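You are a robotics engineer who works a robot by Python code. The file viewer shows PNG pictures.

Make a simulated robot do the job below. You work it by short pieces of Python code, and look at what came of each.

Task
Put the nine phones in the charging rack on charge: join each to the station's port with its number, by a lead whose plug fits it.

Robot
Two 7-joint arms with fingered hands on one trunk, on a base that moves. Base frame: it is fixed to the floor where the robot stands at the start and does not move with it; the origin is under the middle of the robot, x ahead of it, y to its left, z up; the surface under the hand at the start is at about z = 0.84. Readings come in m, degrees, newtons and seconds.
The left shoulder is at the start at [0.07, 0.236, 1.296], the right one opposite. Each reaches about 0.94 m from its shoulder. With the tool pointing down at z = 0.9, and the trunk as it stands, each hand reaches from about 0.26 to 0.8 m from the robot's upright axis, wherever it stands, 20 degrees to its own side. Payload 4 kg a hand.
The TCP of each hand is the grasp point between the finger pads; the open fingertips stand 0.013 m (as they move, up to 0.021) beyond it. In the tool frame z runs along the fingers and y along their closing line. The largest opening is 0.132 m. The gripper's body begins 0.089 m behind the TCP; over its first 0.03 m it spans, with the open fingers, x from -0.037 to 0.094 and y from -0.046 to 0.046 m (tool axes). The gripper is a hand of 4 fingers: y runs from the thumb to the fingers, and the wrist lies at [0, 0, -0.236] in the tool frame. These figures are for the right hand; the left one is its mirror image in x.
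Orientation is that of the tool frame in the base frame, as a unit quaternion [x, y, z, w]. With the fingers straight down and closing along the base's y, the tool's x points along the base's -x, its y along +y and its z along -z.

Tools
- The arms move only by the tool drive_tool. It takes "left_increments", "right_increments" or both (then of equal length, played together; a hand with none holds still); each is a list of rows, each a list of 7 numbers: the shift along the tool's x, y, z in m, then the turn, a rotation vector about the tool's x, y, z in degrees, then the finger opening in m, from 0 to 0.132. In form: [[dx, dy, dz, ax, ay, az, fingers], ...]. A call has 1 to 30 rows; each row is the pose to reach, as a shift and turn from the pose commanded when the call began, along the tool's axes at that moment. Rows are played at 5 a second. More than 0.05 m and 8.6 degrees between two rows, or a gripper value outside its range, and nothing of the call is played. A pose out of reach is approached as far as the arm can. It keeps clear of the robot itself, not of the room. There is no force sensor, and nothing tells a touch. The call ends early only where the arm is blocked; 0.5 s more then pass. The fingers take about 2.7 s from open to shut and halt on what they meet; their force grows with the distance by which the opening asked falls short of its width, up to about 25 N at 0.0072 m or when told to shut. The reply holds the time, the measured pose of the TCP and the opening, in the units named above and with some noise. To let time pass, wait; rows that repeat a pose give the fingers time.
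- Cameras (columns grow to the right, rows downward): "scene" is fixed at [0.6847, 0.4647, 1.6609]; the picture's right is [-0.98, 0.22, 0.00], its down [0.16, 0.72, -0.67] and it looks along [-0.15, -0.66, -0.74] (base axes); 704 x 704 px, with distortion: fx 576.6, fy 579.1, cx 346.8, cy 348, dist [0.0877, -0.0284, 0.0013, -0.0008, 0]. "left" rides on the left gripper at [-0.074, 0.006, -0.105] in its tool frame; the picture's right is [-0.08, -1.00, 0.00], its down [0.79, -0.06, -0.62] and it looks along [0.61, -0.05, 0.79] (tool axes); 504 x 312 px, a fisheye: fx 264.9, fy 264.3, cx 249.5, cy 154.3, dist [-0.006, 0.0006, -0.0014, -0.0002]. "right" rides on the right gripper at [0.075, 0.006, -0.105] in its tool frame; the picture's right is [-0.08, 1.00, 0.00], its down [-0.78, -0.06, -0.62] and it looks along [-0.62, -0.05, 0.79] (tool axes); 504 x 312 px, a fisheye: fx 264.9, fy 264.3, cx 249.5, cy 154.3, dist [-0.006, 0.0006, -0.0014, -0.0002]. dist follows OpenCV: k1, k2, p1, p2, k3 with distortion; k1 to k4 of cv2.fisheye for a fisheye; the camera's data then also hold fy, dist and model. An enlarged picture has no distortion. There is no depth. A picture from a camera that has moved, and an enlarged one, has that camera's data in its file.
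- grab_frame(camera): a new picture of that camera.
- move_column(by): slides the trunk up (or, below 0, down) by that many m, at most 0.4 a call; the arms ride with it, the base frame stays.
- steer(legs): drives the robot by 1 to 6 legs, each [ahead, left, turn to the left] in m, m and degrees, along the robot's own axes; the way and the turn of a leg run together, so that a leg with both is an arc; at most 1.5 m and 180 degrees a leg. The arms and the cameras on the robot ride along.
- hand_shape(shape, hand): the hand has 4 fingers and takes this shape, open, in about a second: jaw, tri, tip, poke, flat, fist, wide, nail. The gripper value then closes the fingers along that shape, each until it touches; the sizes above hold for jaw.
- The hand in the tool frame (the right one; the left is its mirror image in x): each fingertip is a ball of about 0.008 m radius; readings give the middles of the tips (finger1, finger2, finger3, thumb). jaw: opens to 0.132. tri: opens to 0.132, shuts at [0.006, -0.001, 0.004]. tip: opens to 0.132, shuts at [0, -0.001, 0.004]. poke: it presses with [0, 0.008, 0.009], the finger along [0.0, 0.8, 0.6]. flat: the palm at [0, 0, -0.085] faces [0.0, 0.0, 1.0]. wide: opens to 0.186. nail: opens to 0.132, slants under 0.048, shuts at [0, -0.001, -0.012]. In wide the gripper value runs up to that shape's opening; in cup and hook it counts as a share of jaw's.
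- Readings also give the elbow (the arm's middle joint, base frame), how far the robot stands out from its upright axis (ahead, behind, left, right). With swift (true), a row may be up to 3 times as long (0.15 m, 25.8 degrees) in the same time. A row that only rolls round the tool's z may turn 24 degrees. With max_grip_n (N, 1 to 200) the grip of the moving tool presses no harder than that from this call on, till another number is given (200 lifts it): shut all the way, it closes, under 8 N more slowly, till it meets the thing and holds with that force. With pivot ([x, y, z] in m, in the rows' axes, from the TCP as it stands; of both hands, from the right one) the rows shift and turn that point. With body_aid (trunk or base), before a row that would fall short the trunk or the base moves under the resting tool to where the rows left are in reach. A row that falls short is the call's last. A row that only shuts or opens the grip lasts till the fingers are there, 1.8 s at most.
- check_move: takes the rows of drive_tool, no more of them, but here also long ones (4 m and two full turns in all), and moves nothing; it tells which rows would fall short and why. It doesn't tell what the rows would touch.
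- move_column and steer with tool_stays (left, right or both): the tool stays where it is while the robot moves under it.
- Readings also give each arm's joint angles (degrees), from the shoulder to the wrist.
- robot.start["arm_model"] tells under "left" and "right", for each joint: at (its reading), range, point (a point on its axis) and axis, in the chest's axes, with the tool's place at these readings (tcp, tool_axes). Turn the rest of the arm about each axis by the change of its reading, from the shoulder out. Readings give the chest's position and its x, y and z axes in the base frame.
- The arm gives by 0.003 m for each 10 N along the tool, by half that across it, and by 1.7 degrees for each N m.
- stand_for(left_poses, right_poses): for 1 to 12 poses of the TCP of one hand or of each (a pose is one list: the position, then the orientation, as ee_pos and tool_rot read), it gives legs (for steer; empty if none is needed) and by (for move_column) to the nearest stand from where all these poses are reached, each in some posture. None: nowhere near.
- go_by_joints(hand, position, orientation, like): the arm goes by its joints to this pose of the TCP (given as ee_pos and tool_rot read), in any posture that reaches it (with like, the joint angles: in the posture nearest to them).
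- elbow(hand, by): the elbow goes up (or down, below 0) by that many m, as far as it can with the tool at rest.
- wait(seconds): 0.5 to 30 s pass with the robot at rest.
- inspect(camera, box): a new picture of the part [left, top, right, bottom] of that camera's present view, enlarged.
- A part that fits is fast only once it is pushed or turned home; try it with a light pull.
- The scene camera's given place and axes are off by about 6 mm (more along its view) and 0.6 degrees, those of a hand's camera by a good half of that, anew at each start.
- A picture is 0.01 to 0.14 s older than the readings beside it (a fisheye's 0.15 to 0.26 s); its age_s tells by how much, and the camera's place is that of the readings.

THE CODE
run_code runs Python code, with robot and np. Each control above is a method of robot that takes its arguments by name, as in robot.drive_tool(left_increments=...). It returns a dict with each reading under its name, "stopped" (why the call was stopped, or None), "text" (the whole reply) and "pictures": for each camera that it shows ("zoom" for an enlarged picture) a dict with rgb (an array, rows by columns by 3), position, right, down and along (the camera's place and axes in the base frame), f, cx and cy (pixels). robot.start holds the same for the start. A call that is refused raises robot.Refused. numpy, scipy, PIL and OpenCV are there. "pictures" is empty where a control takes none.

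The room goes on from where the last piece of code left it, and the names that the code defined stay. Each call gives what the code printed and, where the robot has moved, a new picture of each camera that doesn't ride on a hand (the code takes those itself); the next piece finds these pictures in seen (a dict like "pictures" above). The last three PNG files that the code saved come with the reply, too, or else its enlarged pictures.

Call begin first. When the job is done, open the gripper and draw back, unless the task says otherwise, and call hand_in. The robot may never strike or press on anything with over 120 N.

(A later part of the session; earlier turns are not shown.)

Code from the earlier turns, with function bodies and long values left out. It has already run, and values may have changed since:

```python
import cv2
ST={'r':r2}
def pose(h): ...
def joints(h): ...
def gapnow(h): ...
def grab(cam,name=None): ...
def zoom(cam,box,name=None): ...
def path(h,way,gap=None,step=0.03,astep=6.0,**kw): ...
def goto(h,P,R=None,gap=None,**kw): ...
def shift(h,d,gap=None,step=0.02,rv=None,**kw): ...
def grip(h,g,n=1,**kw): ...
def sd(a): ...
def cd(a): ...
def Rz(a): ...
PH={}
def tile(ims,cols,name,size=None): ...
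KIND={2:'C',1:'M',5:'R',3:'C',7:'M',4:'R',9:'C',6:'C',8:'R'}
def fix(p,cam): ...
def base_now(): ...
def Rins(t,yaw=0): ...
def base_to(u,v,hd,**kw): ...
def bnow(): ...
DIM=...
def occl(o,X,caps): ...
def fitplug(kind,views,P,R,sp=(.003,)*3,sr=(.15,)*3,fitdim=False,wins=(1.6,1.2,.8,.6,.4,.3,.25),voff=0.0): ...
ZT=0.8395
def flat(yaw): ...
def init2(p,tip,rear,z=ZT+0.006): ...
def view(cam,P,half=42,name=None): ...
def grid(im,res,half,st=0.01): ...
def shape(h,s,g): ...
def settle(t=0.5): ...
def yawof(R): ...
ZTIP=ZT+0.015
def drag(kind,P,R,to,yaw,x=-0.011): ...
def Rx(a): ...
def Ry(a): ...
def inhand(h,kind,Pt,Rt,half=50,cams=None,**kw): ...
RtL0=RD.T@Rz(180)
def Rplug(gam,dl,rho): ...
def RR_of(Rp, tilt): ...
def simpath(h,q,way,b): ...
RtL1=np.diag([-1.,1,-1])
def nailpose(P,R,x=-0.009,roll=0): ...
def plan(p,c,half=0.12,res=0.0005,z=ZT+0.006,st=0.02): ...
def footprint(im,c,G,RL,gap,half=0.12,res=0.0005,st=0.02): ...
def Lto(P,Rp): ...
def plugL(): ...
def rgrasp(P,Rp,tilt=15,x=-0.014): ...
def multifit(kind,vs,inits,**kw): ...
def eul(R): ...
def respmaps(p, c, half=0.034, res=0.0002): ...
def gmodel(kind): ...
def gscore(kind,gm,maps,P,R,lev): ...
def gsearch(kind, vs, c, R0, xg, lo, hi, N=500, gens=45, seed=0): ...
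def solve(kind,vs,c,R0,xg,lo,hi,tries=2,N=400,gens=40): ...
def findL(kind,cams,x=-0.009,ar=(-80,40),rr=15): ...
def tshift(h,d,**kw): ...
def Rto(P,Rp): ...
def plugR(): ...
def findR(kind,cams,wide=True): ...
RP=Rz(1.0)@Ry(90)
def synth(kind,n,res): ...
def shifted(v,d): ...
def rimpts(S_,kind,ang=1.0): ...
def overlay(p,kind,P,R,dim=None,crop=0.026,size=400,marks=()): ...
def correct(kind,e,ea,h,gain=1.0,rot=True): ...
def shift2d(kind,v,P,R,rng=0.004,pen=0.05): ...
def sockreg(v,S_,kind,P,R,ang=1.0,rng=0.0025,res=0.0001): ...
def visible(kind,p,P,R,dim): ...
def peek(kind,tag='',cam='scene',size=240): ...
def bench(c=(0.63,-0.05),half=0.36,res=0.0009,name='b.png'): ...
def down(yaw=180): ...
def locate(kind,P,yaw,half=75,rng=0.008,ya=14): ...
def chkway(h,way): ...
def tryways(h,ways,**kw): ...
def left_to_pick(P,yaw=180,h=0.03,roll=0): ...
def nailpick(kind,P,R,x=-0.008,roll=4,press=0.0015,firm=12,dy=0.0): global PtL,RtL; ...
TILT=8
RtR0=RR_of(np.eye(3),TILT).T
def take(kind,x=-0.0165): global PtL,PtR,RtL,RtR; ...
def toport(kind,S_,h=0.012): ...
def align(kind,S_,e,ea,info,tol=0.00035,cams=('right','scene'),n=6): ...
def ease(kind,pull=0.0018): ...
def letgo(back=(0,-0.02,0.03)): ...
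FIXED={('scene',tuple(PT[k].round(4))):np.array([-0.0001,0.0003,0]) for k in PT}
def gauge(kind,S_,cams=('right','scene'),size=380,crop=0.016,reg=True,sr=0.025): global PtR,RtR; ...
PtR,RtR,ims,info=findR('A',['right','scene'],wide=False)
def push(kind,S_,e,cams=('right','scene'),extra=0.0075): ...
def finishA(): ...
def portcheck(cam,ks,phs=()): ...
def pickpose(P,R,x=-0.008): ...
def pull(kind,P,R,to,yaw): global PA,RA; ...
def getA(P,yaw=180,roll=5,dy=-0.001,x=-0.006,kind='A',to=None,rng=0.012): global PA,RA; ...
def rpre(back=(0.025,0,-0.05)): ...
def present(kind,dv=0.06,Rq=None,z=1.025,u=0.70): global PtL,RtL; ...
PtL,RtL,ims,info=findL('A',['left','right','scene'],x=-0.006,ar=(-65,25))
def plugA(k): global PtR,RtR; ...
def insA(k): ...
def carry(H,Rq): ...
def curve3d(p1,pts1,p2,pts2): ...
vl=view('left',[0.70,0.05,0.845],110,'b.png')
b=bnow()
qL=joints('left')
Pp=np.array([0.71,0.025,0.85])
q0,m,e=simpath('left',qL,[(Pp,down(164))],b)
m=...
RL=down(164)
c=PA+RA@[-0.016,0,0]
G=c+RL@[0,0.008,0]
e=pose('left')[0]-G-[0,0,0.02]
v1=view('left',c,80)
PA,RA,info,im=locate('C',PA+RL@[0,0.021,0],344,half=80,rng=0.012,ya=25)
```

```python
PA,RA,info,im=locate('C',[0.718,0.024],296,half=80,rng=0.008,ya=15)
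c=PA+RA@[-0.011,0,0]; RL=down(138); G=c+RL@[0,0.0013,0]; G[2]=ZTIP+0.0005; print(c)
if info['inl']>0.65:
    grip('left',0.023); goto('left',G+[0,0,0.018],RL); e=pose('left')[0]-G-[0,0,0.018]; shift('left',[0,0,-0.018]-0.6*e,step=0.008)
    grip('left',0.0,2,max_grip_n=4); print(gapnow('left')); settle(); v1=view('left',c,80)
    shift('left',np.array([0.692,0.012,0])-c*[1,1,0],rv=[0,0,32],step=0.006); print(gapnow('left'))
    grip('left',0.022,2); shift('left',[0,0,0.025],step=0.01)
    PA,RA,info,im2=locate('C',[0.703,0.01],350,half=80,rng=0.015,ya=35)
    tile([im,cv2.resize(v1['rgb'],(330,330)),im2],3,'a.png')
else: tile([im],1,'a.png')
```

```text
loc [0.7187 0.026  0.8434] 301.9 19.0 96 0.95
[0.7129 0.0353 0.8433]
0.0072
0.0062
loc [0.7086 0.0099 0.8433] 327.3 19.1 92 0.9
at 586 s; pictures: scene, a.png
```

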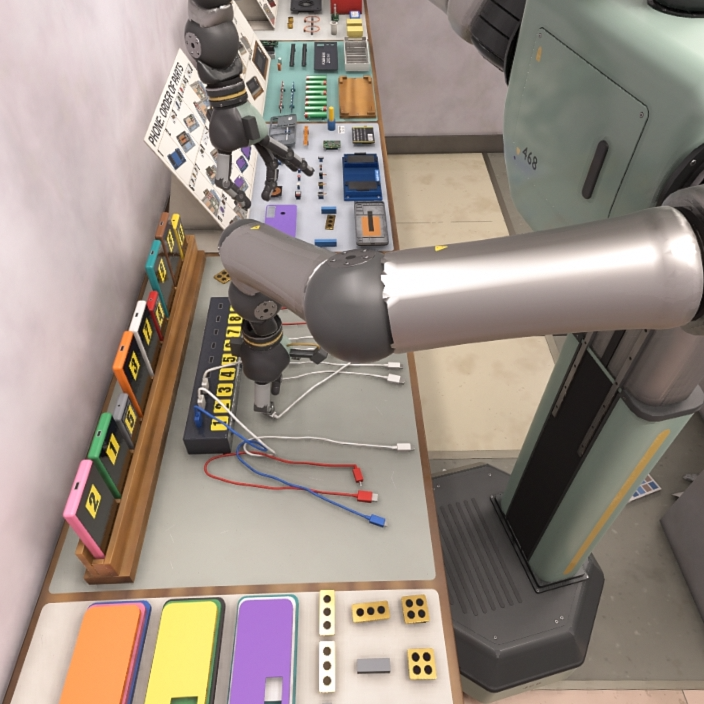

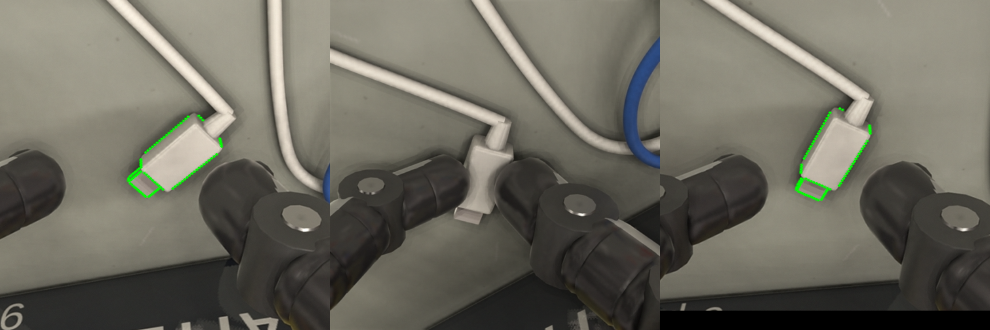

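```python
RTN=RtL0
def nailpose(P,R,x=-0.009,roll=0):
    RL=Rz(yawof(R))@RTN.T@Rx(-roll); c=P+R@np.array([x,0,0]); c[2]=ZT
    return c-RL@np.array([0,-0.0015,0.001]),RL
def findL(kind,cams,x=-0.009,ar=(-80,40),rr=15):
    settle(); Ph,Rh=pose('left'); c=Ph+Rh@[0,-0.0025,-0.003]
    vs=[view(k,c,70 if k=='left' else 45) for k in cams]; vs=[v for v in vs if v is not None]; ST['vs']=vs
    P,R,info=solve(kind,vs,c,Rh@RTN,x,[-.006,-.004,-.006,-rr,ar[0],-12],[.006,.004,.006,rr,ar[1],12])
    ims=[overlay(v,kind,P+o,R,size=330) for v,o in zip(vs,info['off'])]
    if 'right' in cams and len(vs)==len(cams): P=P+info['off'][cams.index('right')]
    Pt=Rh.T@(P-Ph); Rt=Rh.T@R
    print('in left',(Pt*1000).round(1),eul(RTN.T@Rt),'score',info['s'].round(1),info['n'],info['inl'],'gap',gapnow('left'))
    return Pt,Rt,ims,info
def nailpick(kind,P,R,x=-0.008,roll=4,press=0.0015,firm=None,dy=0.0):
    global PtL,RtL
    G,RL=nailpose(P,R,x,roll); G=G+[0,0,0.0005+0.015*sd(abs(roll))]+RL[:,1]*dy
    goto('left',G+[0,0,0.016],RL); settle()
    v=view('left',P+R@[-0.008,0,0],60); o=shift2d(kind,v,P,R,0.003,0.1); a=P-v['position']; o=o-a*o[2]/a[2]   # seen shift, in the bench plane
    e=pose('left')[0]-G-o-[0,0,0.016]
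    shift('left',np.array([0,0,-0.010])-e*[1,1,0.5],step=0.008); e=pose('left')[0]-G-[0,0,0.006]
    shift('left',np.array([0,0,-0.005-press-0.4*e[2]]),step=0.004)
    grip('left',0.0,2,max_grip_n=5); g=gapnow('left'); dz=pose('left')[0]-G
    shift('left',[0,0,0.02],step=0.008); g1=gapnow('left')
    firm=(9 if kind=='A' else 0) if firm is None else firm
    if firm: grip('left',0.0,2,max_grip_n=firm)
    print('pick gap',g,g1,gapnow('left'),'dz',dz,'seen',(o*1000).round(1))
    PtL,RtL,ims,info=findL(kind,['left'],x,ar=(-25,25))
    return ims,info
shape('left','nail',0.020)
G,RL=nailpose(PA,RA,-0.0075,5); goto('left',G+[0,0,0.03],RL)
PA,RA,info,im=locate('C',PA,yawof(RA))
ims,info=nailpick('C',PA,RA,x=-0.0075,roll=5)
H=np.array([0.70,0.07,1.06]); Rq=Rplug(45,45,70)
if gapnow('left')>0.003:
    P,Rp=plugL()
    if tryways('left',[[Lto(P+[-0.02,0.01,0.1],Rp),Lto([0.69,0.05,1.03],Rplug(15,20,35)),Lto(H,Rq)]]):
        print(gapnow('left'),rpre()); PtL,RtL,im2,info=findL('C',['left','right','scene'],x=-0.0075,ar=(-40,40)); ims+=im2
tile(ims,4,'a.png',(260,260)); p=grab('right','b.png')
```

```text
loc [0.709  0.0103 0.8434] 326.5 18.4 84 0.98
pick gap 0.0055 0.0051 0.0051 dz [ 0.0003 -0.001  -0.0009] seen [ 0.8 -1.1  0. ]
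in left [ 4.4 -2.3 -0.7] [-0.7 -0.3 -0.6] score 12.5 59 1.0 gap 0.0053
0.0052 True
in left [ 5.6 -1.1 -3.4] [-1.6 -4.3 -0.4] score 19.9 137 0.78 gap 0.0052
at 610 s; pictures: scene, a.png, b.png
```

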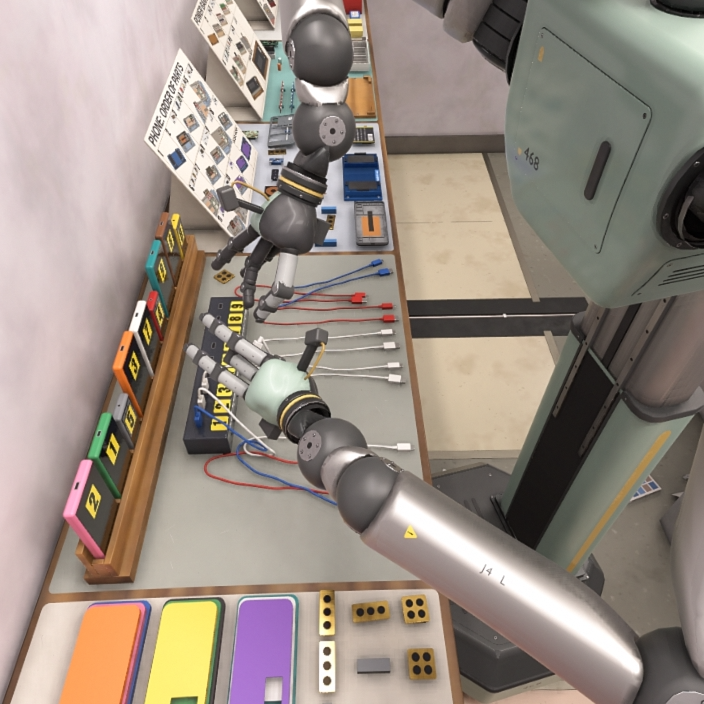

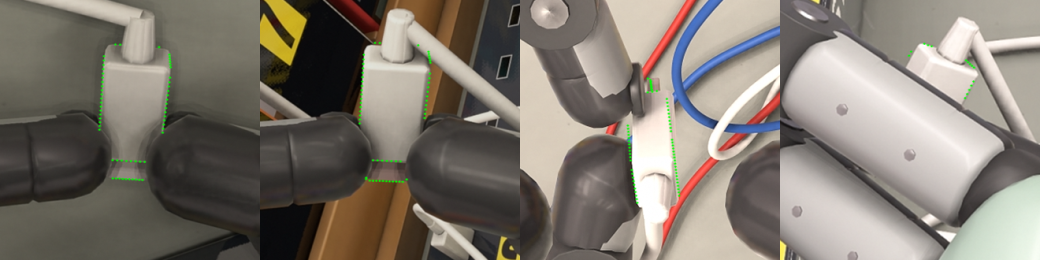

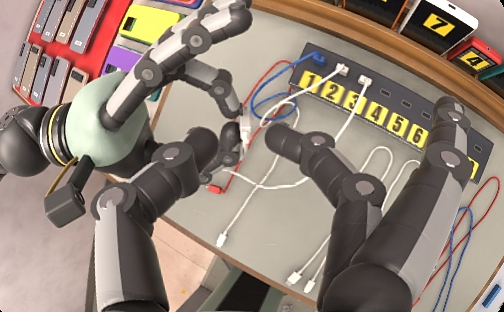

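```python
def take(kind,x=-0.0165):
    global PtR,RtR,PtL,RtL
    ST['took']=False
    P,Rp=plugL(); G,RRt=rgrasp(P,Rp,TILT,x); grip('right',0.028)
    if not path('right',[(G+RRt@[0.012,0,-0.018],RRt),(G,RRt)],step=0.015): return []
    settle(); vr=view('right',P+Rp@[-0.008,0,0],60); o=shift2d(kind,vr,P,Rp,0.003,0.1)
    Ph,Rh=pose('right'); err=(P+o+Rp@[x,0,0])-(Ph+Rh@[0,-0.0015,0.0045]); print('take err',(Rh.T@err*1000).round(1))
    im=overlay(vr,kind,P+o,Rp,size=330)
    if np.linalg.norm(err)>0.006: return [im]
    if np.linalg.norm(err)>0.0007: shift('right',err)
    grip('right',0.0,2,max_grip_n=10); g=gapnow('right')
    if not 0.0012<g<0.011: print('bad gap',g); return [im]
    grip('left',0.03,2); grip('right',0.0,2,max_grip_n=25 if kind=='A' else 20); print('right gap',g,gapnow('right'))
    RtR=RtR0; PtR=np.array([0,-0.002,0.004])+RtR0@[-x,0,0]
    tshift('left',[0,0,-0.07],step=0.025)
    PtR,RtR,ims,info=findR(kind,['right','left','scene']); ST['took']=info['inl']>0.65
    return [im]+ims
def tophone(kind,k,yaw=0):
    S_=PH[k]; shift('left',[-0.03,0.09,0.0],step=0.035); P,Rp=plugR(); zt=1.025+0.05
    w=[Rto([0.73,P[1]*0.7+S_[1]*0.3,max(P[2],zt)],Rplug(26,62,35)),Rto([0.79,(P[1]+S_[1])/2,zt],RP),Rto([S_[0],S_[1],zt],RP),Rto(S_+[0,0,0.04],RP)]
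    return tryways('right',[w],step=0.025,astep=7)
ims=take('C',-0.017)
if ST['took'] and tophone('C',3):
    PtR,RtR,im,info=findR('C',['right','scene'],wide=False); ims+=im; print(joints('right'))
tile(ims,3,'a.png',(280,280)); p=grab('right','b.png')
```

```text
take err [-1.   2.4  0.3]
right gap 0.0017 0.0013
in right [ 1.9 -0.  20. ] [ 0.  -2.7  0.1] score 16.2 130 0.86 [[1.2, 0.4, -0.0], [-0.3, -0.3, 0.1], [0.4, 0.7, -0.6]]
in right [ 1.9 -2.2 20.4] [-1.  -4.1  0.1] score 14.6 101 0.78 [[0.2, -0.0, -0.0], [0.6, 0.3, -0.0]]
[ 102.6   15.3 -117.3   55.3  -71.4   30.   -33.9]
at 628 s; pictures: scene, a.png, b.png
```

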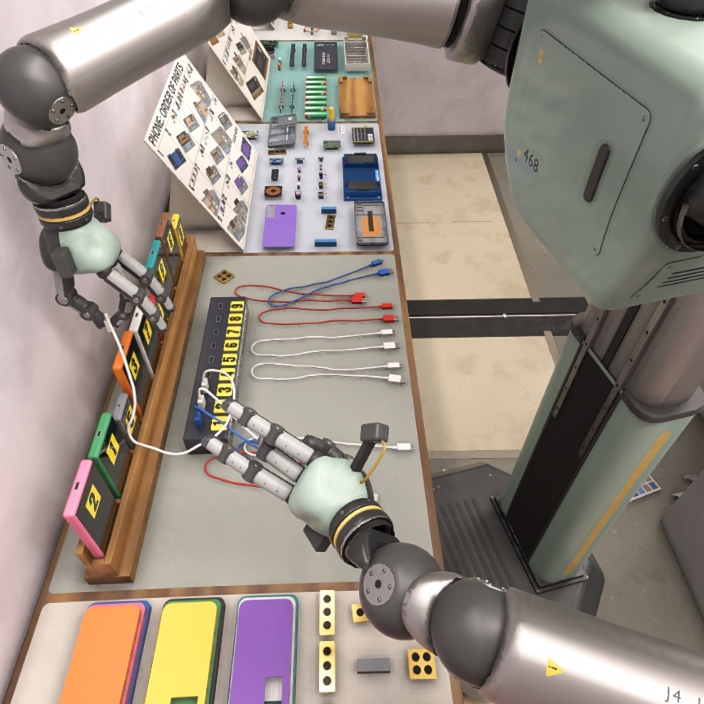

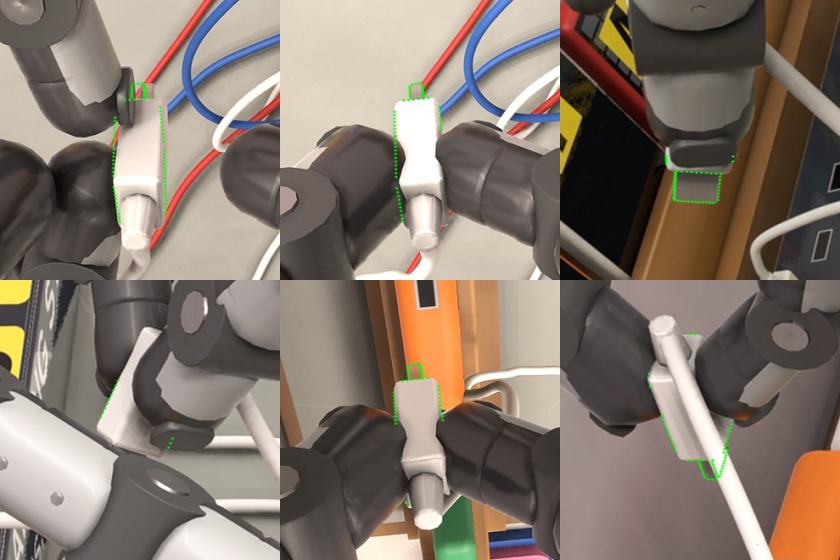

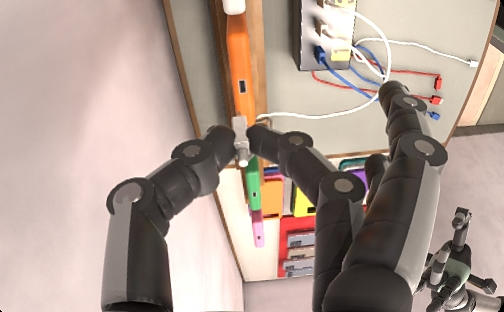

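```python
def scenefix(k):
    v=view('scene',PH[k],36); d,sc,fr=sockreg(v,PH[k],KIND[k],None,None,rng=0.003); print('scene socket',k,None if d is None else (d*1000).round(2),round(sc,2))
    if d is not None and sc>0.85: FIXED[('scene',tuple(PH[k].round(4)))]=d
for k in range(1,10): scenefix(k)
goto('right',*Rto(PH[3]+[0,0,0.0065+0.008],RP),step=0.012); ST['floor']=PH[3][2]
e,ea,info=gauge('C',PH[3],size=330,crop=0.013); ims=ST['ims']
e,ea,info,ok=align('C',PH[3],e,ea,info); print(ok)
tile([cv2.resize(i,(400,400)) for i in ims+ST['ims']],2,'a.png')
```

```text
scene socket 1 [-0.1   0.02  0.  ] 0.95
scene socket 2 [-0.02  0.01  0.  ] 0.96
scene socket 3 [-0.11 -0.22  0.  ] 0.39
scene socket 4 [-0.12  0.05  0.  ] 0.97
scene socket 5 [-0.04  0.    0.  ] 0.98
scene socket 6 [-0.01 -0.01  0.  ] 0.97
scene socket 7 [ 0.04  0.02 -0.  ] 0.95
scene socket 8 [-0.11  0.16  0.  ] 0.96
scene socket 9 [-0.09 -0.03  0.  ] 0.97
tip [0.68 1.02 8.32] ang [-0.3 -0.7 -0.4] inl 0.78 miss 0.09 r:0.97/0.85/[ 0.1 -0.4] scene:NONE(0.12/1.00)
tip [0.83 1.06 8.5 ] ang [-0.4 -0.7 -0.4] inl 0.74 miss 0.09 r:0.96/0.88/[ 0.1 -0.5] scene:NONE(0.12/1.00)
no reliable measure
False
at 630 s; pictures: scene, a.png
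```

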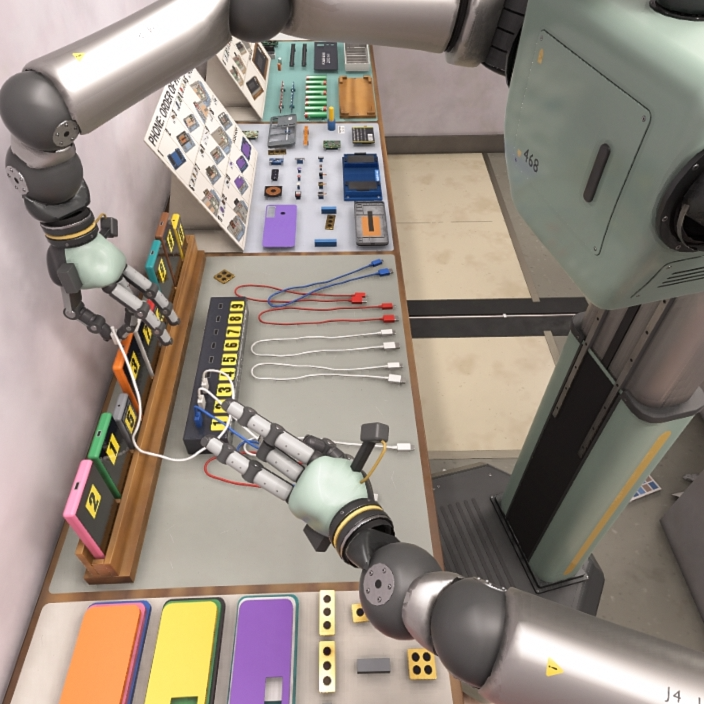

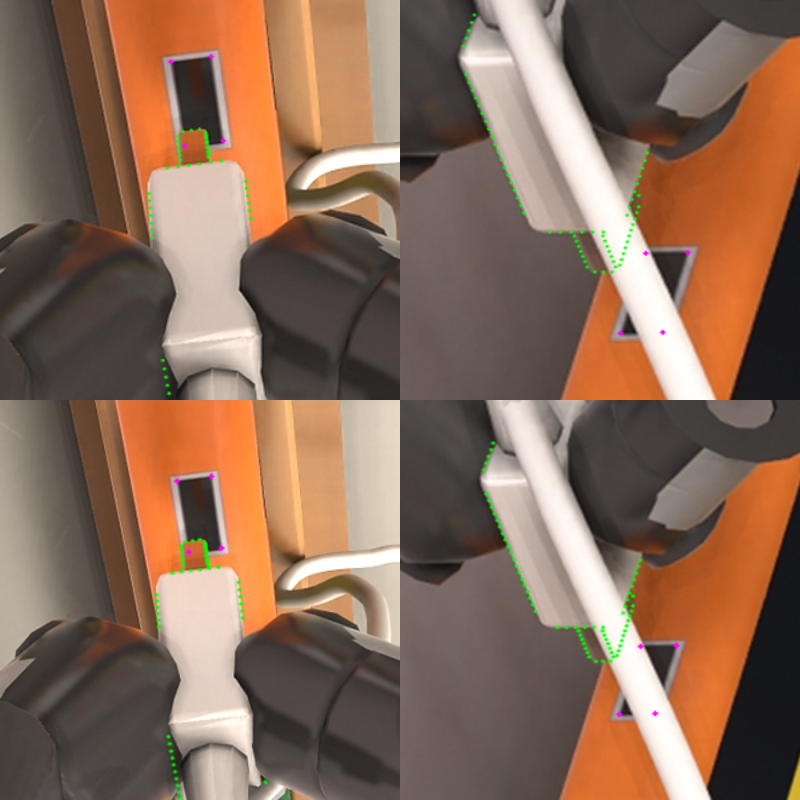

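```python
FIXED[('scene',tuple(PH[3].round(4)))]=np.array([-0.00005,0,0])
e,ea,info=gauge('C',PH[3],size=260)
e,ea,info,ok=align('C',PH[3],e,ea,info); print(ok); ims=ST['ims']
if ok:
    ok,im=push('C',PH[3],e,extra=0.0065); ims=ims+im; print(ok)
tile(ims,4,'a.png',(250,250))
```

```text
tip [0.87 1.06 8.51] ang [-0.4 -0.7 -0.4] inl 0.75 miss 0.03 r:0.96/0.87/[ 0.1 -0.5]
tip [-0.12  0.39  5.24] ang [-0.7 -1.3 -0.4] inl 0.75 miss 0.04 r:0.97/0.65/[-1.3 -1.3]
tip [ 0.41 -0.41  2.69] ang [ 0.7  0.2 -0. ] inl 0.76 miss 0.22 r:0.90/0.43/[-0.5 -1.2]
tip [ 0.47 -0.43  2.6 ] ang [ 0.8 -0.8 -1.1] inl 0.67 miss 0.22 r:0.88/0.42/[-0.6 -1.1]
tip [0.14 0.08 2.85] ang [ 0.8 -0.7 -1.7] inl 0.64 miss 0.03 r:0.93/0.49/[-1.1 -0.3]
True
tip [-0.15  0.25 -0.93] ang [ 0.5 -1.1 -0.3] inl 0.85 miss 0.48 r:0.92/0.34/[-1.3 -0.8]
tip [ 0.07 -0.07 -1.72] ang [ 1.7 -1.5  0.6] inl 0.79 miss 0.1 r:0.94/0.25/[-0.6 -1.1]
did not enter
False
at 637 s; pictures: scene, a.png
```

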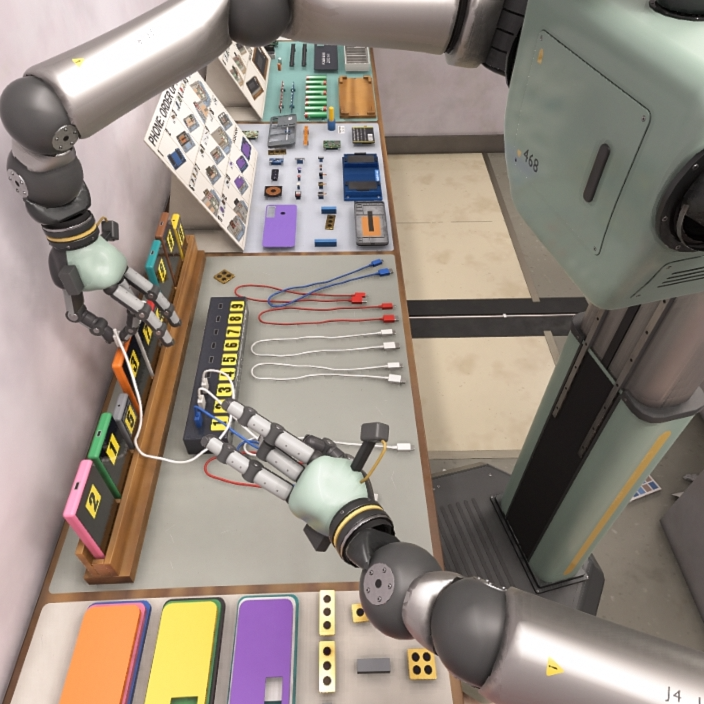

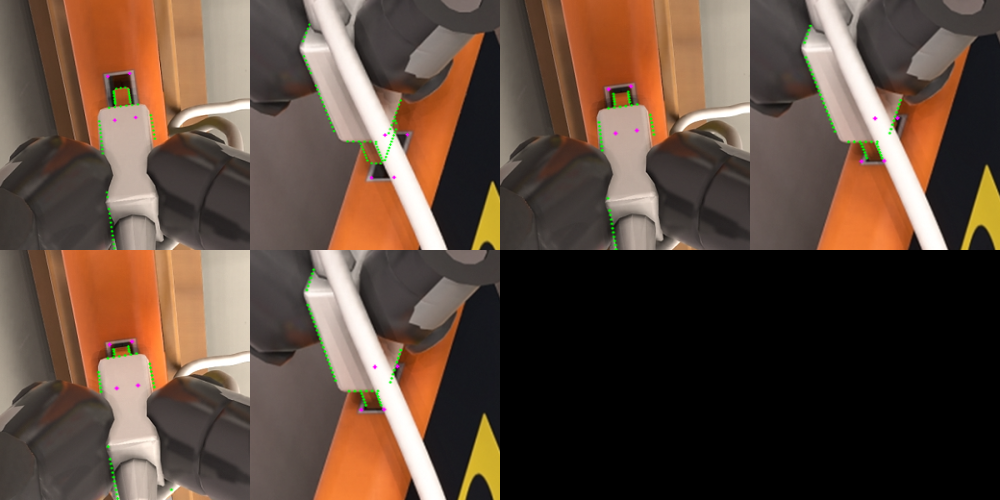

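```python
def push(kind,S_,e,cams=('right','scene'),extra=0.0075):
    l=DIM[kind][3]; cmd=e[2]; lat=np.zeros(3); zt=pose('right')[1][:,2]*[1,1,0]; ims=[]; ST['S']=S_; ST['floor']=S_[2]
    d=np.array([-e[0]*0.5,-e[1]*0.5,-e[2]-0.0025]); inside=False; ST['entered']=False
    for i in range(9):
        shift('right',d,step=0.002); cmd+=d[2]; lat+=d*[1,1,0]*(i>0); ST['push']=(cmd,lat.copy())
        e,ea,info=gauge(kind,S_,cams,size=260); ims+=ST['ims']
        inside=inside or e[2]<-0.0021 or (e[2]<-0.19*l and np.abs(e[:2]).max()<0.0005 and info['ok'])
        if not inside and cmd<-0.005:
            print('did not enter'); shift('right',-lat+[0,0,-cmd+0.003],step=0.003); return False,ims
        ST['entered']=inside
        if np.abs(ea[:2]).max()>7: print('leans'); return False,ims
        if cmd<-(l+extra)+0.0003: break
        dz=min(0.003,cmd+l+extra); g=(e-ST['plug'][1][:,0]*(l+0.0165)*(1 if inside else 0))*[1,1,0]
        fb=-np.clip(g,-0.0012,0.0012)*(0.9 if info['ok'] else 0.4)
        d=np.array([0,0,-dz])-2.6*zt*dz*(0.5 if e[2]>-l+0.001 else 1)+fb
    print('cmd',round(cmd*1000,1),'lat',(lat*1000).round(1)); return e[2]<-l+0.0013,ims
e,ea,info=gauge('C',PH[3],size=260)
e,ea,info,ok=align('C',PH[3],e,ea,info); print(ok); ims=ST['ims']
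if ok:
    ok,im=push('C',PH[3],e,extra=0.007); ims=ims+im; print(ok)
tile(ims,4,'a.png',(250,250))
```

```text
tip [-0.31 -0.74  2.44] ang [ 0.8 -0.4  1. ] inl 0.79 miss 0.24 right:NONE(0.85/0.20)
tip [-0.25 -0.87  2.35] ang [ 0.5 -0.3  1.1] inl 0.83 miss 0.03 right:NONE(0.00/0.00)
no reliable measure
False
at 638 s; pictures: scene, a.png
```

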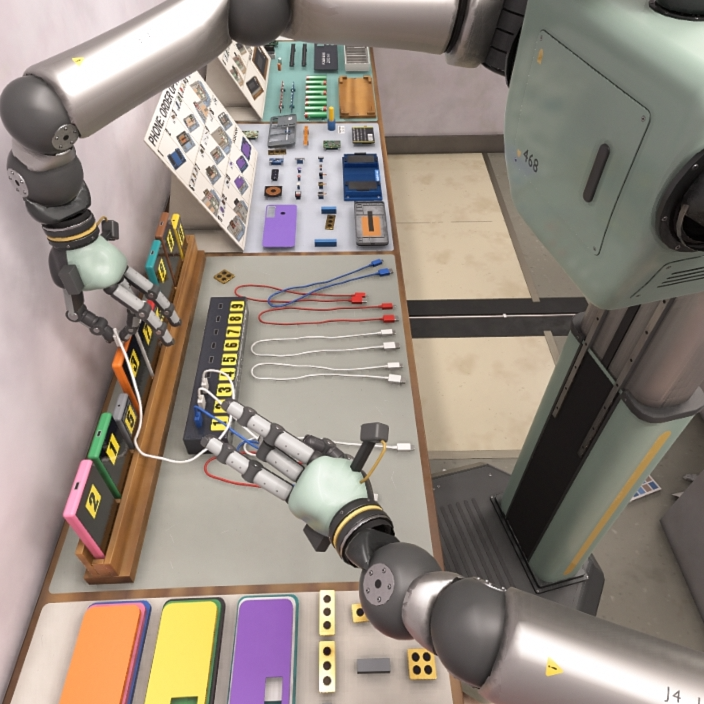

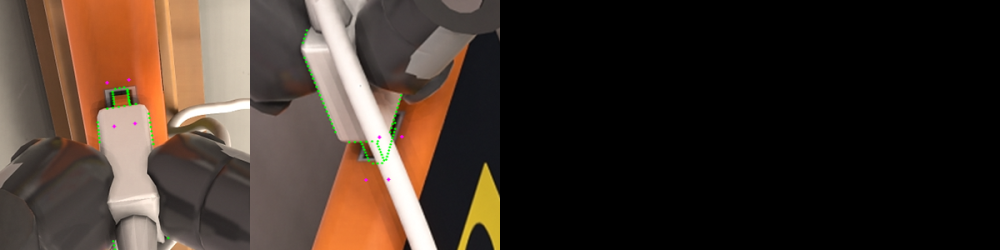

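```python
def pushon(kind,S_,cmd,lat,cams=('right','scene'),extra=0.007):
    l=DIM[kind][3]; zt=pose('right')[1][:,2]*[1,1,0]; ims=[]; ST['S']=S_; ST['floor']=S_[2]; lat=np.array(lat,float)
    for i in range(8):
        e,ea,info=gauge(kind,S_,cams,size=260); ims+=ST['ims']; ST['push']=(cmd,lat.copy())
        if np.abs(ea[:2]).max()>7: print('leans'); return False,ims
        if cmd<-(l+extra)+0.0003: break
        dz=min(0.003,cmd+l+extra); g=(e-ST['plug'][1][:,0]*(l+0.0165))*[1,1,0]
        d=np.array([0,0,-dz])-2.6*zt*dz*(0.5 if e[2]>-l+0.001 else 1)-np.clip(g,-0.0012,0.0012)*(0.9 if info['ok'] else 0.4)
        shift('right',d,step=0.002); cmd+=d[2]; lat+=d*[1,1,0]
    print('cmd',round(cmd*1000,1),'lat',(lat*1000).round(1)); return e[2]<-l+0.0013,ims
cmd,lat=ST['push']; print(cmd,lat)
shift('right',lat+[0,0,cmd-0.003],step=0.002)
ok,ims=pushon('C',PH[3],cmd,lat); print(ok); tile(ims,4,'a.png',(250,250))
```

```text
-0.0055000000000000005 [ 0.0005 -0.0008  0.    ]
tip [ 0.22 -0.11 -1.97] ang [ 0.4 -1.1  0.7] inl 0.88 miss 0.2 r:0.91/0.29/[-1.  -1.1]
tip [ 0.36 -0.01 -3.02] ang [ 2.1  0.1 -1.3] inl 0.82 miss 0.49 r:0.96/0.20/[ 0.7 -1.3]
tip [-2.05 -0.14 -8.67] ang [ 1.4  0.6 -1.3] inl 0.68 miss 1.97 right:NONE(0.00/0.00)
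tip [-1.57 -0.22 -9.09] ang [ 1.   1.3 -1.7] inl 0.69 miss 1.83 right:NONE(0.42/0.48)
cmd -13.5 lat [ 1.9 -1.6  0. ]
True
at 644 s; pictures: scene, a.png
```

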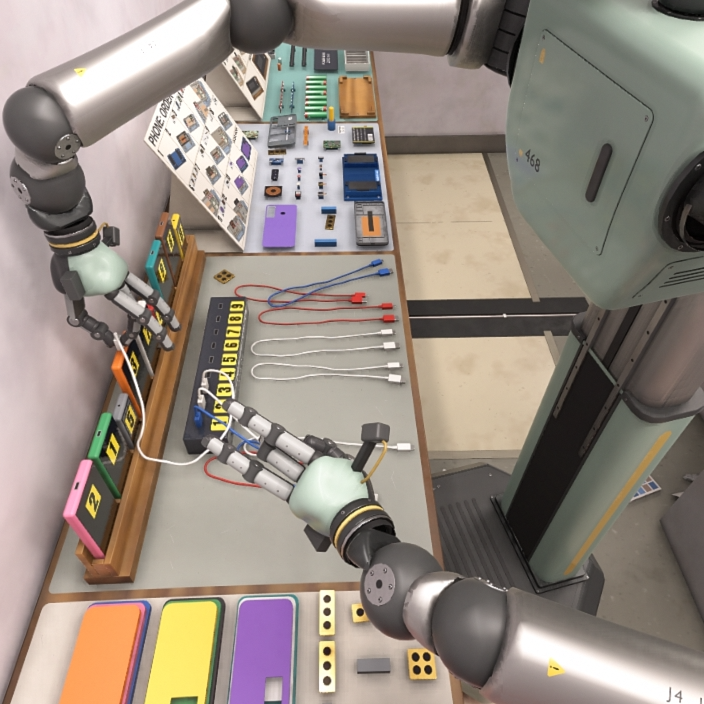

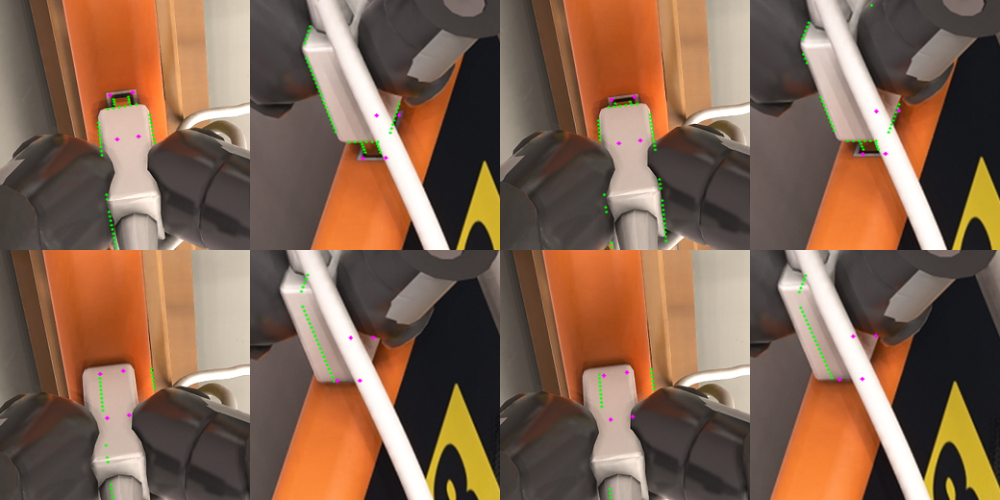

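```python
def finishP(kind,k):
    cmd,lat=ST['push']; l=DIM[kind][3]
    shift('right',-lat+[0,0,-l-cmd-0.001],step=0.003); grip('right',0.022,2); ST['floor']=None
    shift('right',[0,-0.006,0.04],step=0.01); settle()
    a=view('right',PH[k]+[0,0,0.008],42); b=view('scene',PH[k]+[0,0,0.008],30)
    P0=pose('right')[0]; shift('right',[-0.01,-0.04,max(0.02,1.12-P0[2])],step=0.025); return [a['rgb'],b['rgb']]
ims=finishP('C',3)
path('right',[([0.72,-0.2,1.12],Rins(15,40))])
P0,R0=pose('left'); goto('left',[0.62,0.40,1.08],R0)
tile(ims,2,'a.png',(400,400)); z=zoom('scene',[60,270,340,550],'b.png')
```

```text
at 654 s; pictures: scene, a.png, b.png
```

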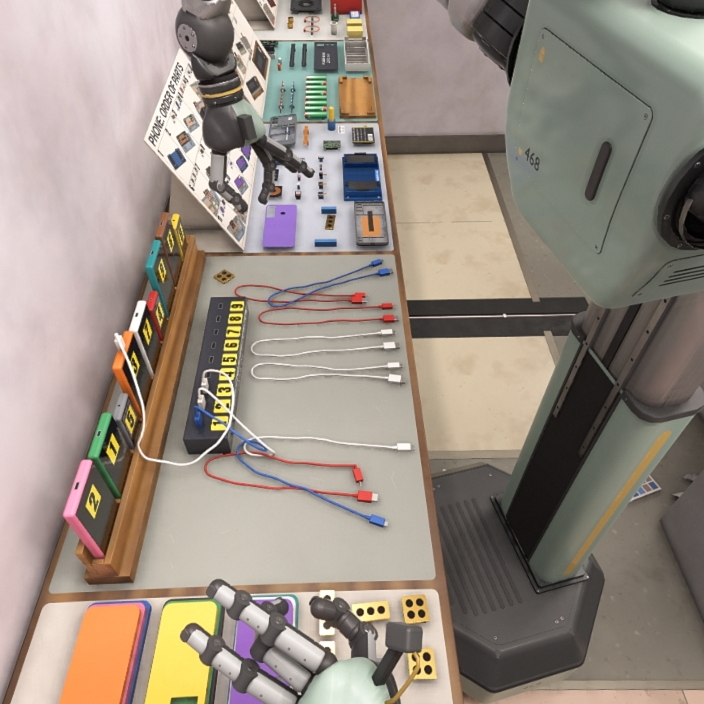

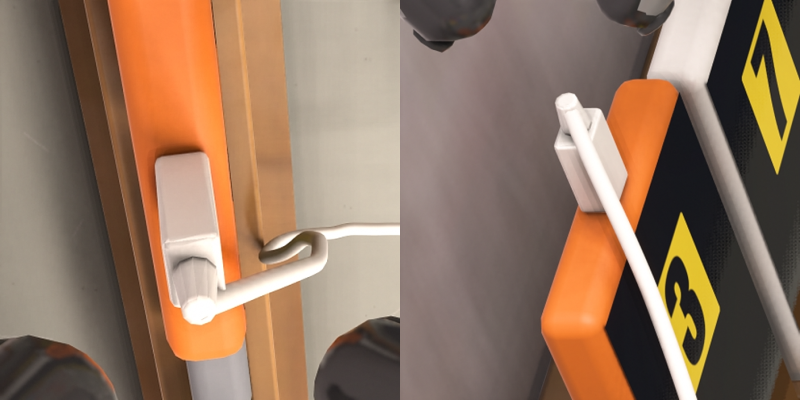

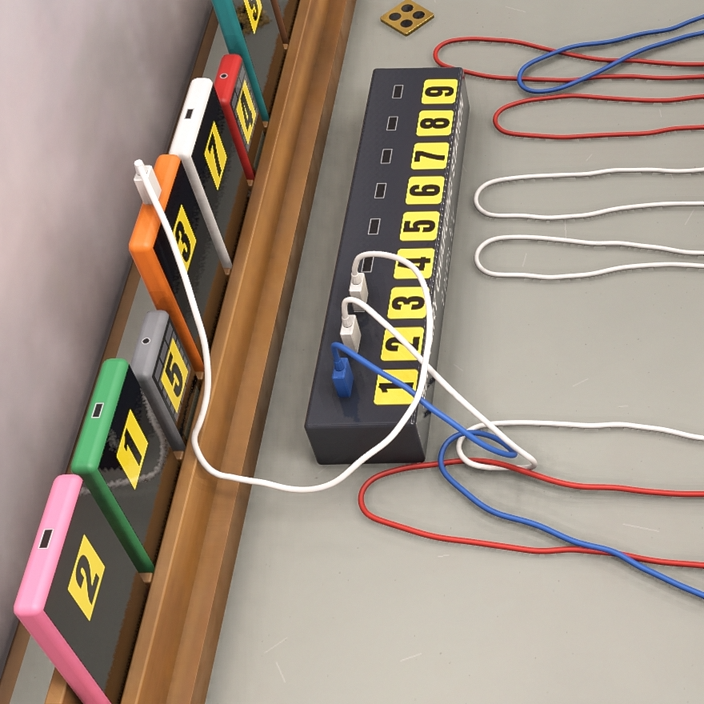

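```python
RTN=RtL1
def left_to_pick(P,yaw=180,h=0.03,roll=0):
    G,RL=nailpose(np.array(P),Rz(yaw),roll=roll); P0,R0=pose('left'); bv=base_now()[1]; ways=[]; hy=yawof(RL@RtL1); hy=hy-360 if hy>270 else hy
    end=[(np.array([G[0]+0.01,G[1],0.96]),RL),(G+[0,0,h],RL)]
    if R0[2,2]>-0.9:
        for u,dv in((0.64,0.1),(0.68,0.05),(0.62,0.2)):
            if joints('left')[6]<0: ways.append([(np.array([u,bv+dv,1.05]),Rplug(85,20,35)@RtL1.T),(np.array([u-0.05,(bv+dv+G[1])/2,1.0]),down(120))]+end)
            else: ways.append([(np.array([u,bv+dv,1.05]),Rplug(15,20,35)@RtL0.T),(np.array([u-0.05,(bv+dv+G[1])/2,1.0]),down(165))]+end)
    elif np.linalg.norm(P0[:2]-G[:2])>0.03: ways=[([(np.array([P0[0],P0[1],0.95]),R0)] if P0[2]<0.93 else [])+end]
    else: ways=[end[1:]]
    return tryways('left',ways,step=0.035,astep=7.5)
def look(kind,P,yaw,x=-0.0075,roll=4,rng=0.012,ya=20):
    global PA,RA
    shape('left','nail',DIM[kind][1]+0.008)
    if not left_to_pick(P,yaw,h=0.05,roll=roll): return
    PA,RA,info,im=locate(kind,P,yaw,rng=rng,ya=ya); G,RL=nailpose(PA,RA,x,roll); vv=view('left',G,150); c=G+RL[:,1]*0.025
    tile([overlay(ST['vs'][0],kind,PA,RA,size=400,crop=0.035),cv2.resize(footprint(plan(vv,c,0.1),c,G,RL,DIM[kind][1]+0.008,0.1),(400,400))],2,'a.png'); print(joints('left'))
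    return info
v=bench(name='b.png')
base_to(0.2,0.09,15)
info=look('M',[0.512,0.214,0.8435],160)
```

```text
loc [0.511  0.2162 0.8435] 159.8 20.5 99 0.87
[  83.    16.3 -117.   115.3  -62.1  -16.5   60.5]
at 664 s; pictures: scene, b.png, a.png
```

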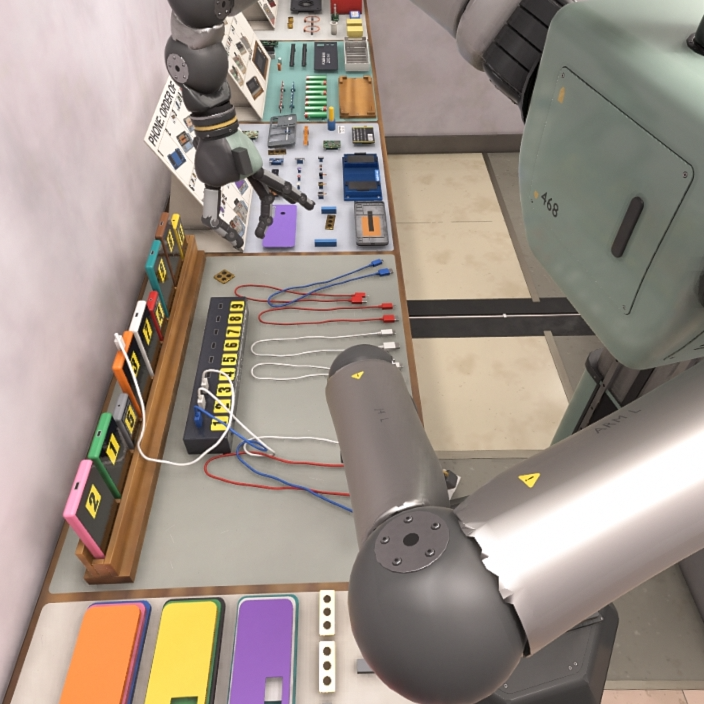

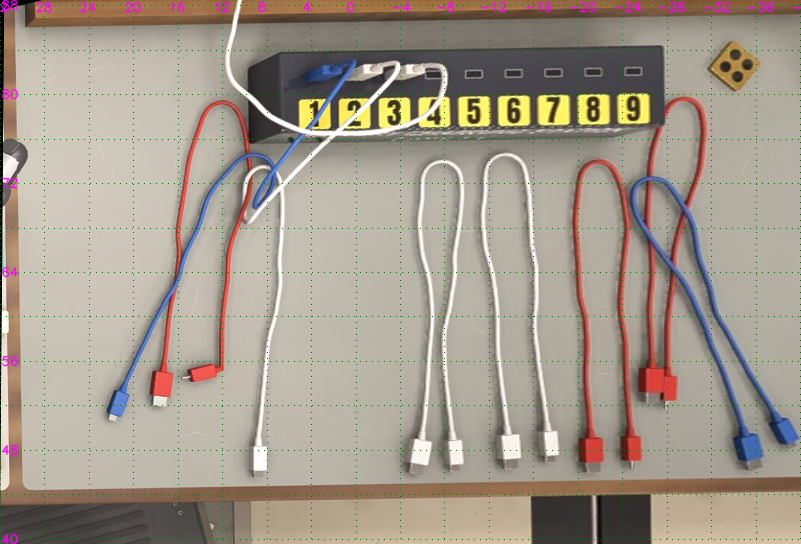

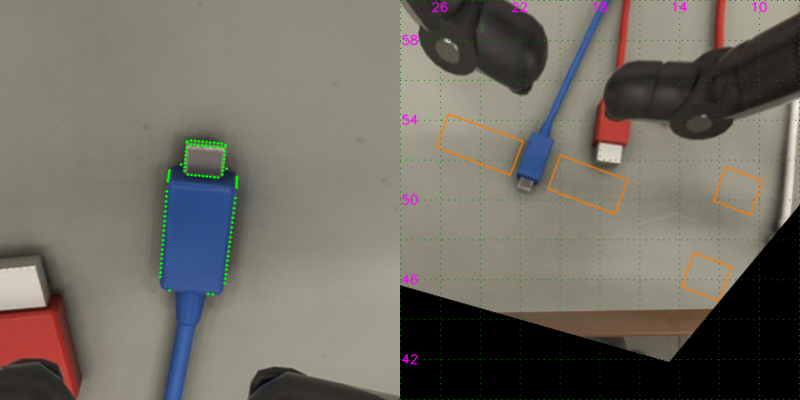

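```python
def present(kind,dv=0.06,Rq=None,z=1.025,u=0.70,x=-0.006):
    global PtL,RtL
    H=np.array([u,base_now()[1]+dv,z]); Rq=Rplug(50,40,70) if Rq is None else Rq; ST['pres']=False
    if not carry(H,Rq): return []
    if gapnow('left')<DIM[kind][1]-0.0105: print('lost',gapnow('left')); return []
    if not rpre(): return []
    PtL,RtL,ims,info=findL(kind,['left','right','scene'],x=x,ar=(-60,30)); print(joints('left'),joints('right')); ST['pres']=info['inl']>0.72 and info['s']>12
    return ims
def overP(kind,k):
    global PtR,RtR
    ST['floor']=None; ims=take(kind,-0.0172); ST['log']=ims
    if not(ST['took'] and tophone(kind,k)): return False
    PtR,RtR,im,info=findR(kind,['right','scene'],wide=False); ST['log']=ims[:2]+im; print(joints('right'))
    return info['inl']>0.6
ims,info=nailpick('M',PA,RA,x=-0.007,roll=2)
if gapnow('left')>0.003: ims+=present('M',dv=0.09,z=1.06,u=0.71,x=-0.007)
tile(ims,4,'a.png',(250,250))
if ST['pres']:
    print(overP('M',1)); tile(ST['log'],4,'b.png',(250,250))
```

```text
pick gap 0.0065 0.0055 0.0055 dz [ 0.001   0.0009 -0.0008] seen [1.6 0.6 0. ]
in left [-8.1 -3.1 -2.2] [-0.4 -2.9 -0. ] score 14.0 62 0.84 gap 0.0055
in left [-9.3 -2.9 -6.9] [  5.9 -49.3  -3.7] score 22.3 139 0.74 gap 0.0056
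[  79.3   42.9 -124.5  111.7   22.1    0.8  -70.6] [ 113.4   46.9 -121.4  136.5  -36.7  -28.4 -119.2]
take err [-1.6  1.1 -1.8]
right gap 0.0058 0.0056
in right [ 3.1 -1.7 21.1] [-1.5 -5.3 -1.6] score 35.5 238 0.83 [[-0.4, -0.2, 0.3], [0.3, -0.2, 0.2], [0.1, 0.4, -0.3]]
in right [ 2.1 -3.5 21.4] [ 1.5 -6.9 -0.6] score 17.0 72 0.86 [[-0.1, -0.0, 0.0], [0.4, 0.2, 0.0]]
[  99.1    4.7 -121.1   40.9  -70.8   38.4  -34. ]
True
at 701 s; pictures: scene, a.png, b.png
```

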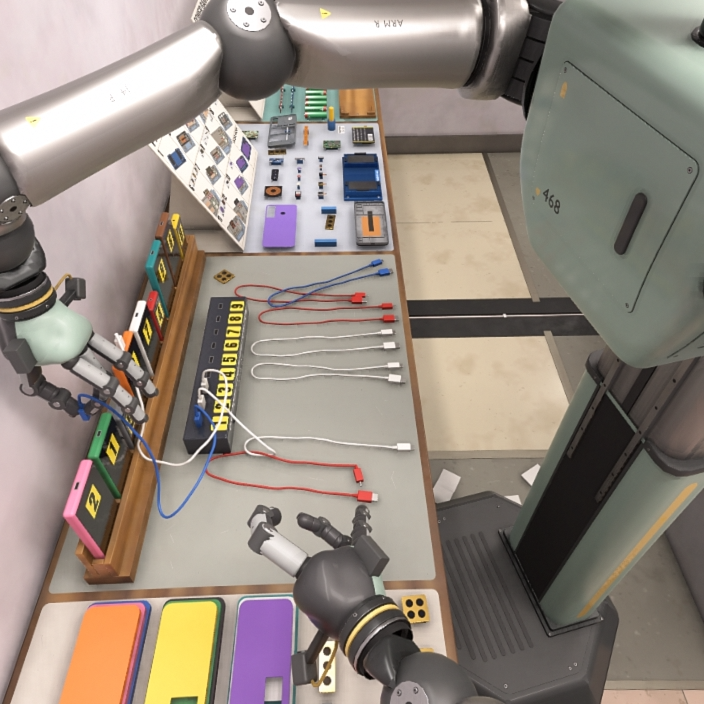

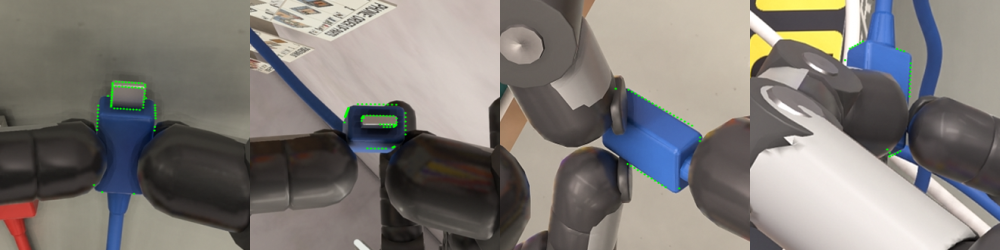

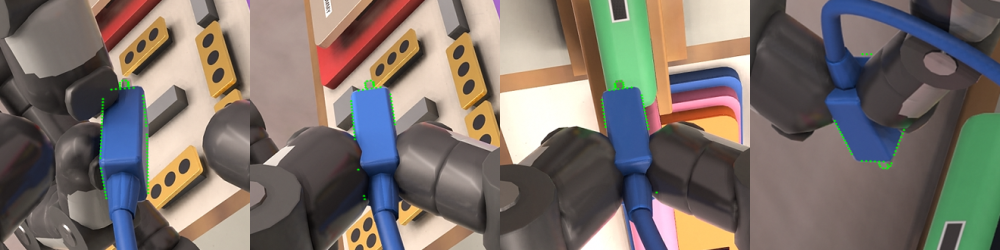

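```python
def insP(kind,k,extra=0.007,cams=('right','scene')):
    S_=PH[k]; goto('right',*Rto(S_+[0,0,DIM[kind][3]+0.008],RP),step=0.012); ST['floor']=S_[2]
    e,ea,info=gauge(kind,S_,cams,size=260)
    e,ea,info,ok=align(kind,S_,e,ea,info,cams=cams); ST['log']=list(ST['ims'])
    if not ok: return False
    ok,ims=push(kind,S_,e,cams,extra=extra); ST['log']+=ims
    return ok
ok=insP('M',1); print(ok); tile(ST['log'],4,'a.png',(250,250))
```

```text
tip [ 1.62 -0.56  7.43] ang [-0.5  0.7 -0. ] inl 0.88 miss 0.1 r:0.92/0.74/[-0.7 -3. ]
tip [-0.65 -1.    3.97] ang [-1.5  0.4 -0.3] inl 0.7 miss 0.77 right:NONE(0.99/0.13)
tip [-0.55 -0.25  5.11] ang [-1.5 -0.2  0.8] inl 0.94 miss 0.28 r:0.93/0.61/[-0.5 -0.9]
tip [ 0.43 -0.08  2.75] ang [ 0.1 -0.   0.7] inl 0.81 miss 0.28 r:0.93/0.44/[-0.7 -1. ]
tip [-0.6  -0.38  2.17] ang [ 0.1 -0.3  0.2] inl 0.91 miss 0.21 r:0.92/0.43/[ 1.1 -0.4]
tip [0.33 0.42 3.35] ang [ 0.1 -0.2  1. ] inl 0.91 miss 0.25 r:0.92/0.56/[-0.4 -2. ]
tip [ 0.34 -0.14  2.12] ang [ 0.1 -0.2  0.5] inl 0.83 miss 0.0 r:0.90/0.41/[-0.2 -0.6]
tip [ 0.11 -0.31 -0.84] ang [-0.7 -0.3  0.5] inl 0.88 miss 0.38 r:0.83/0.25/[-1.2 -1.2]
tip [ 0.43  0.29 -1.05] ang [-0.6 -1.5  3.3] inl 0.69 miss 0.76 right:NONE(0.00/0.00)
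did not enter
False
at 712 s; pictures: scene, a.png
```

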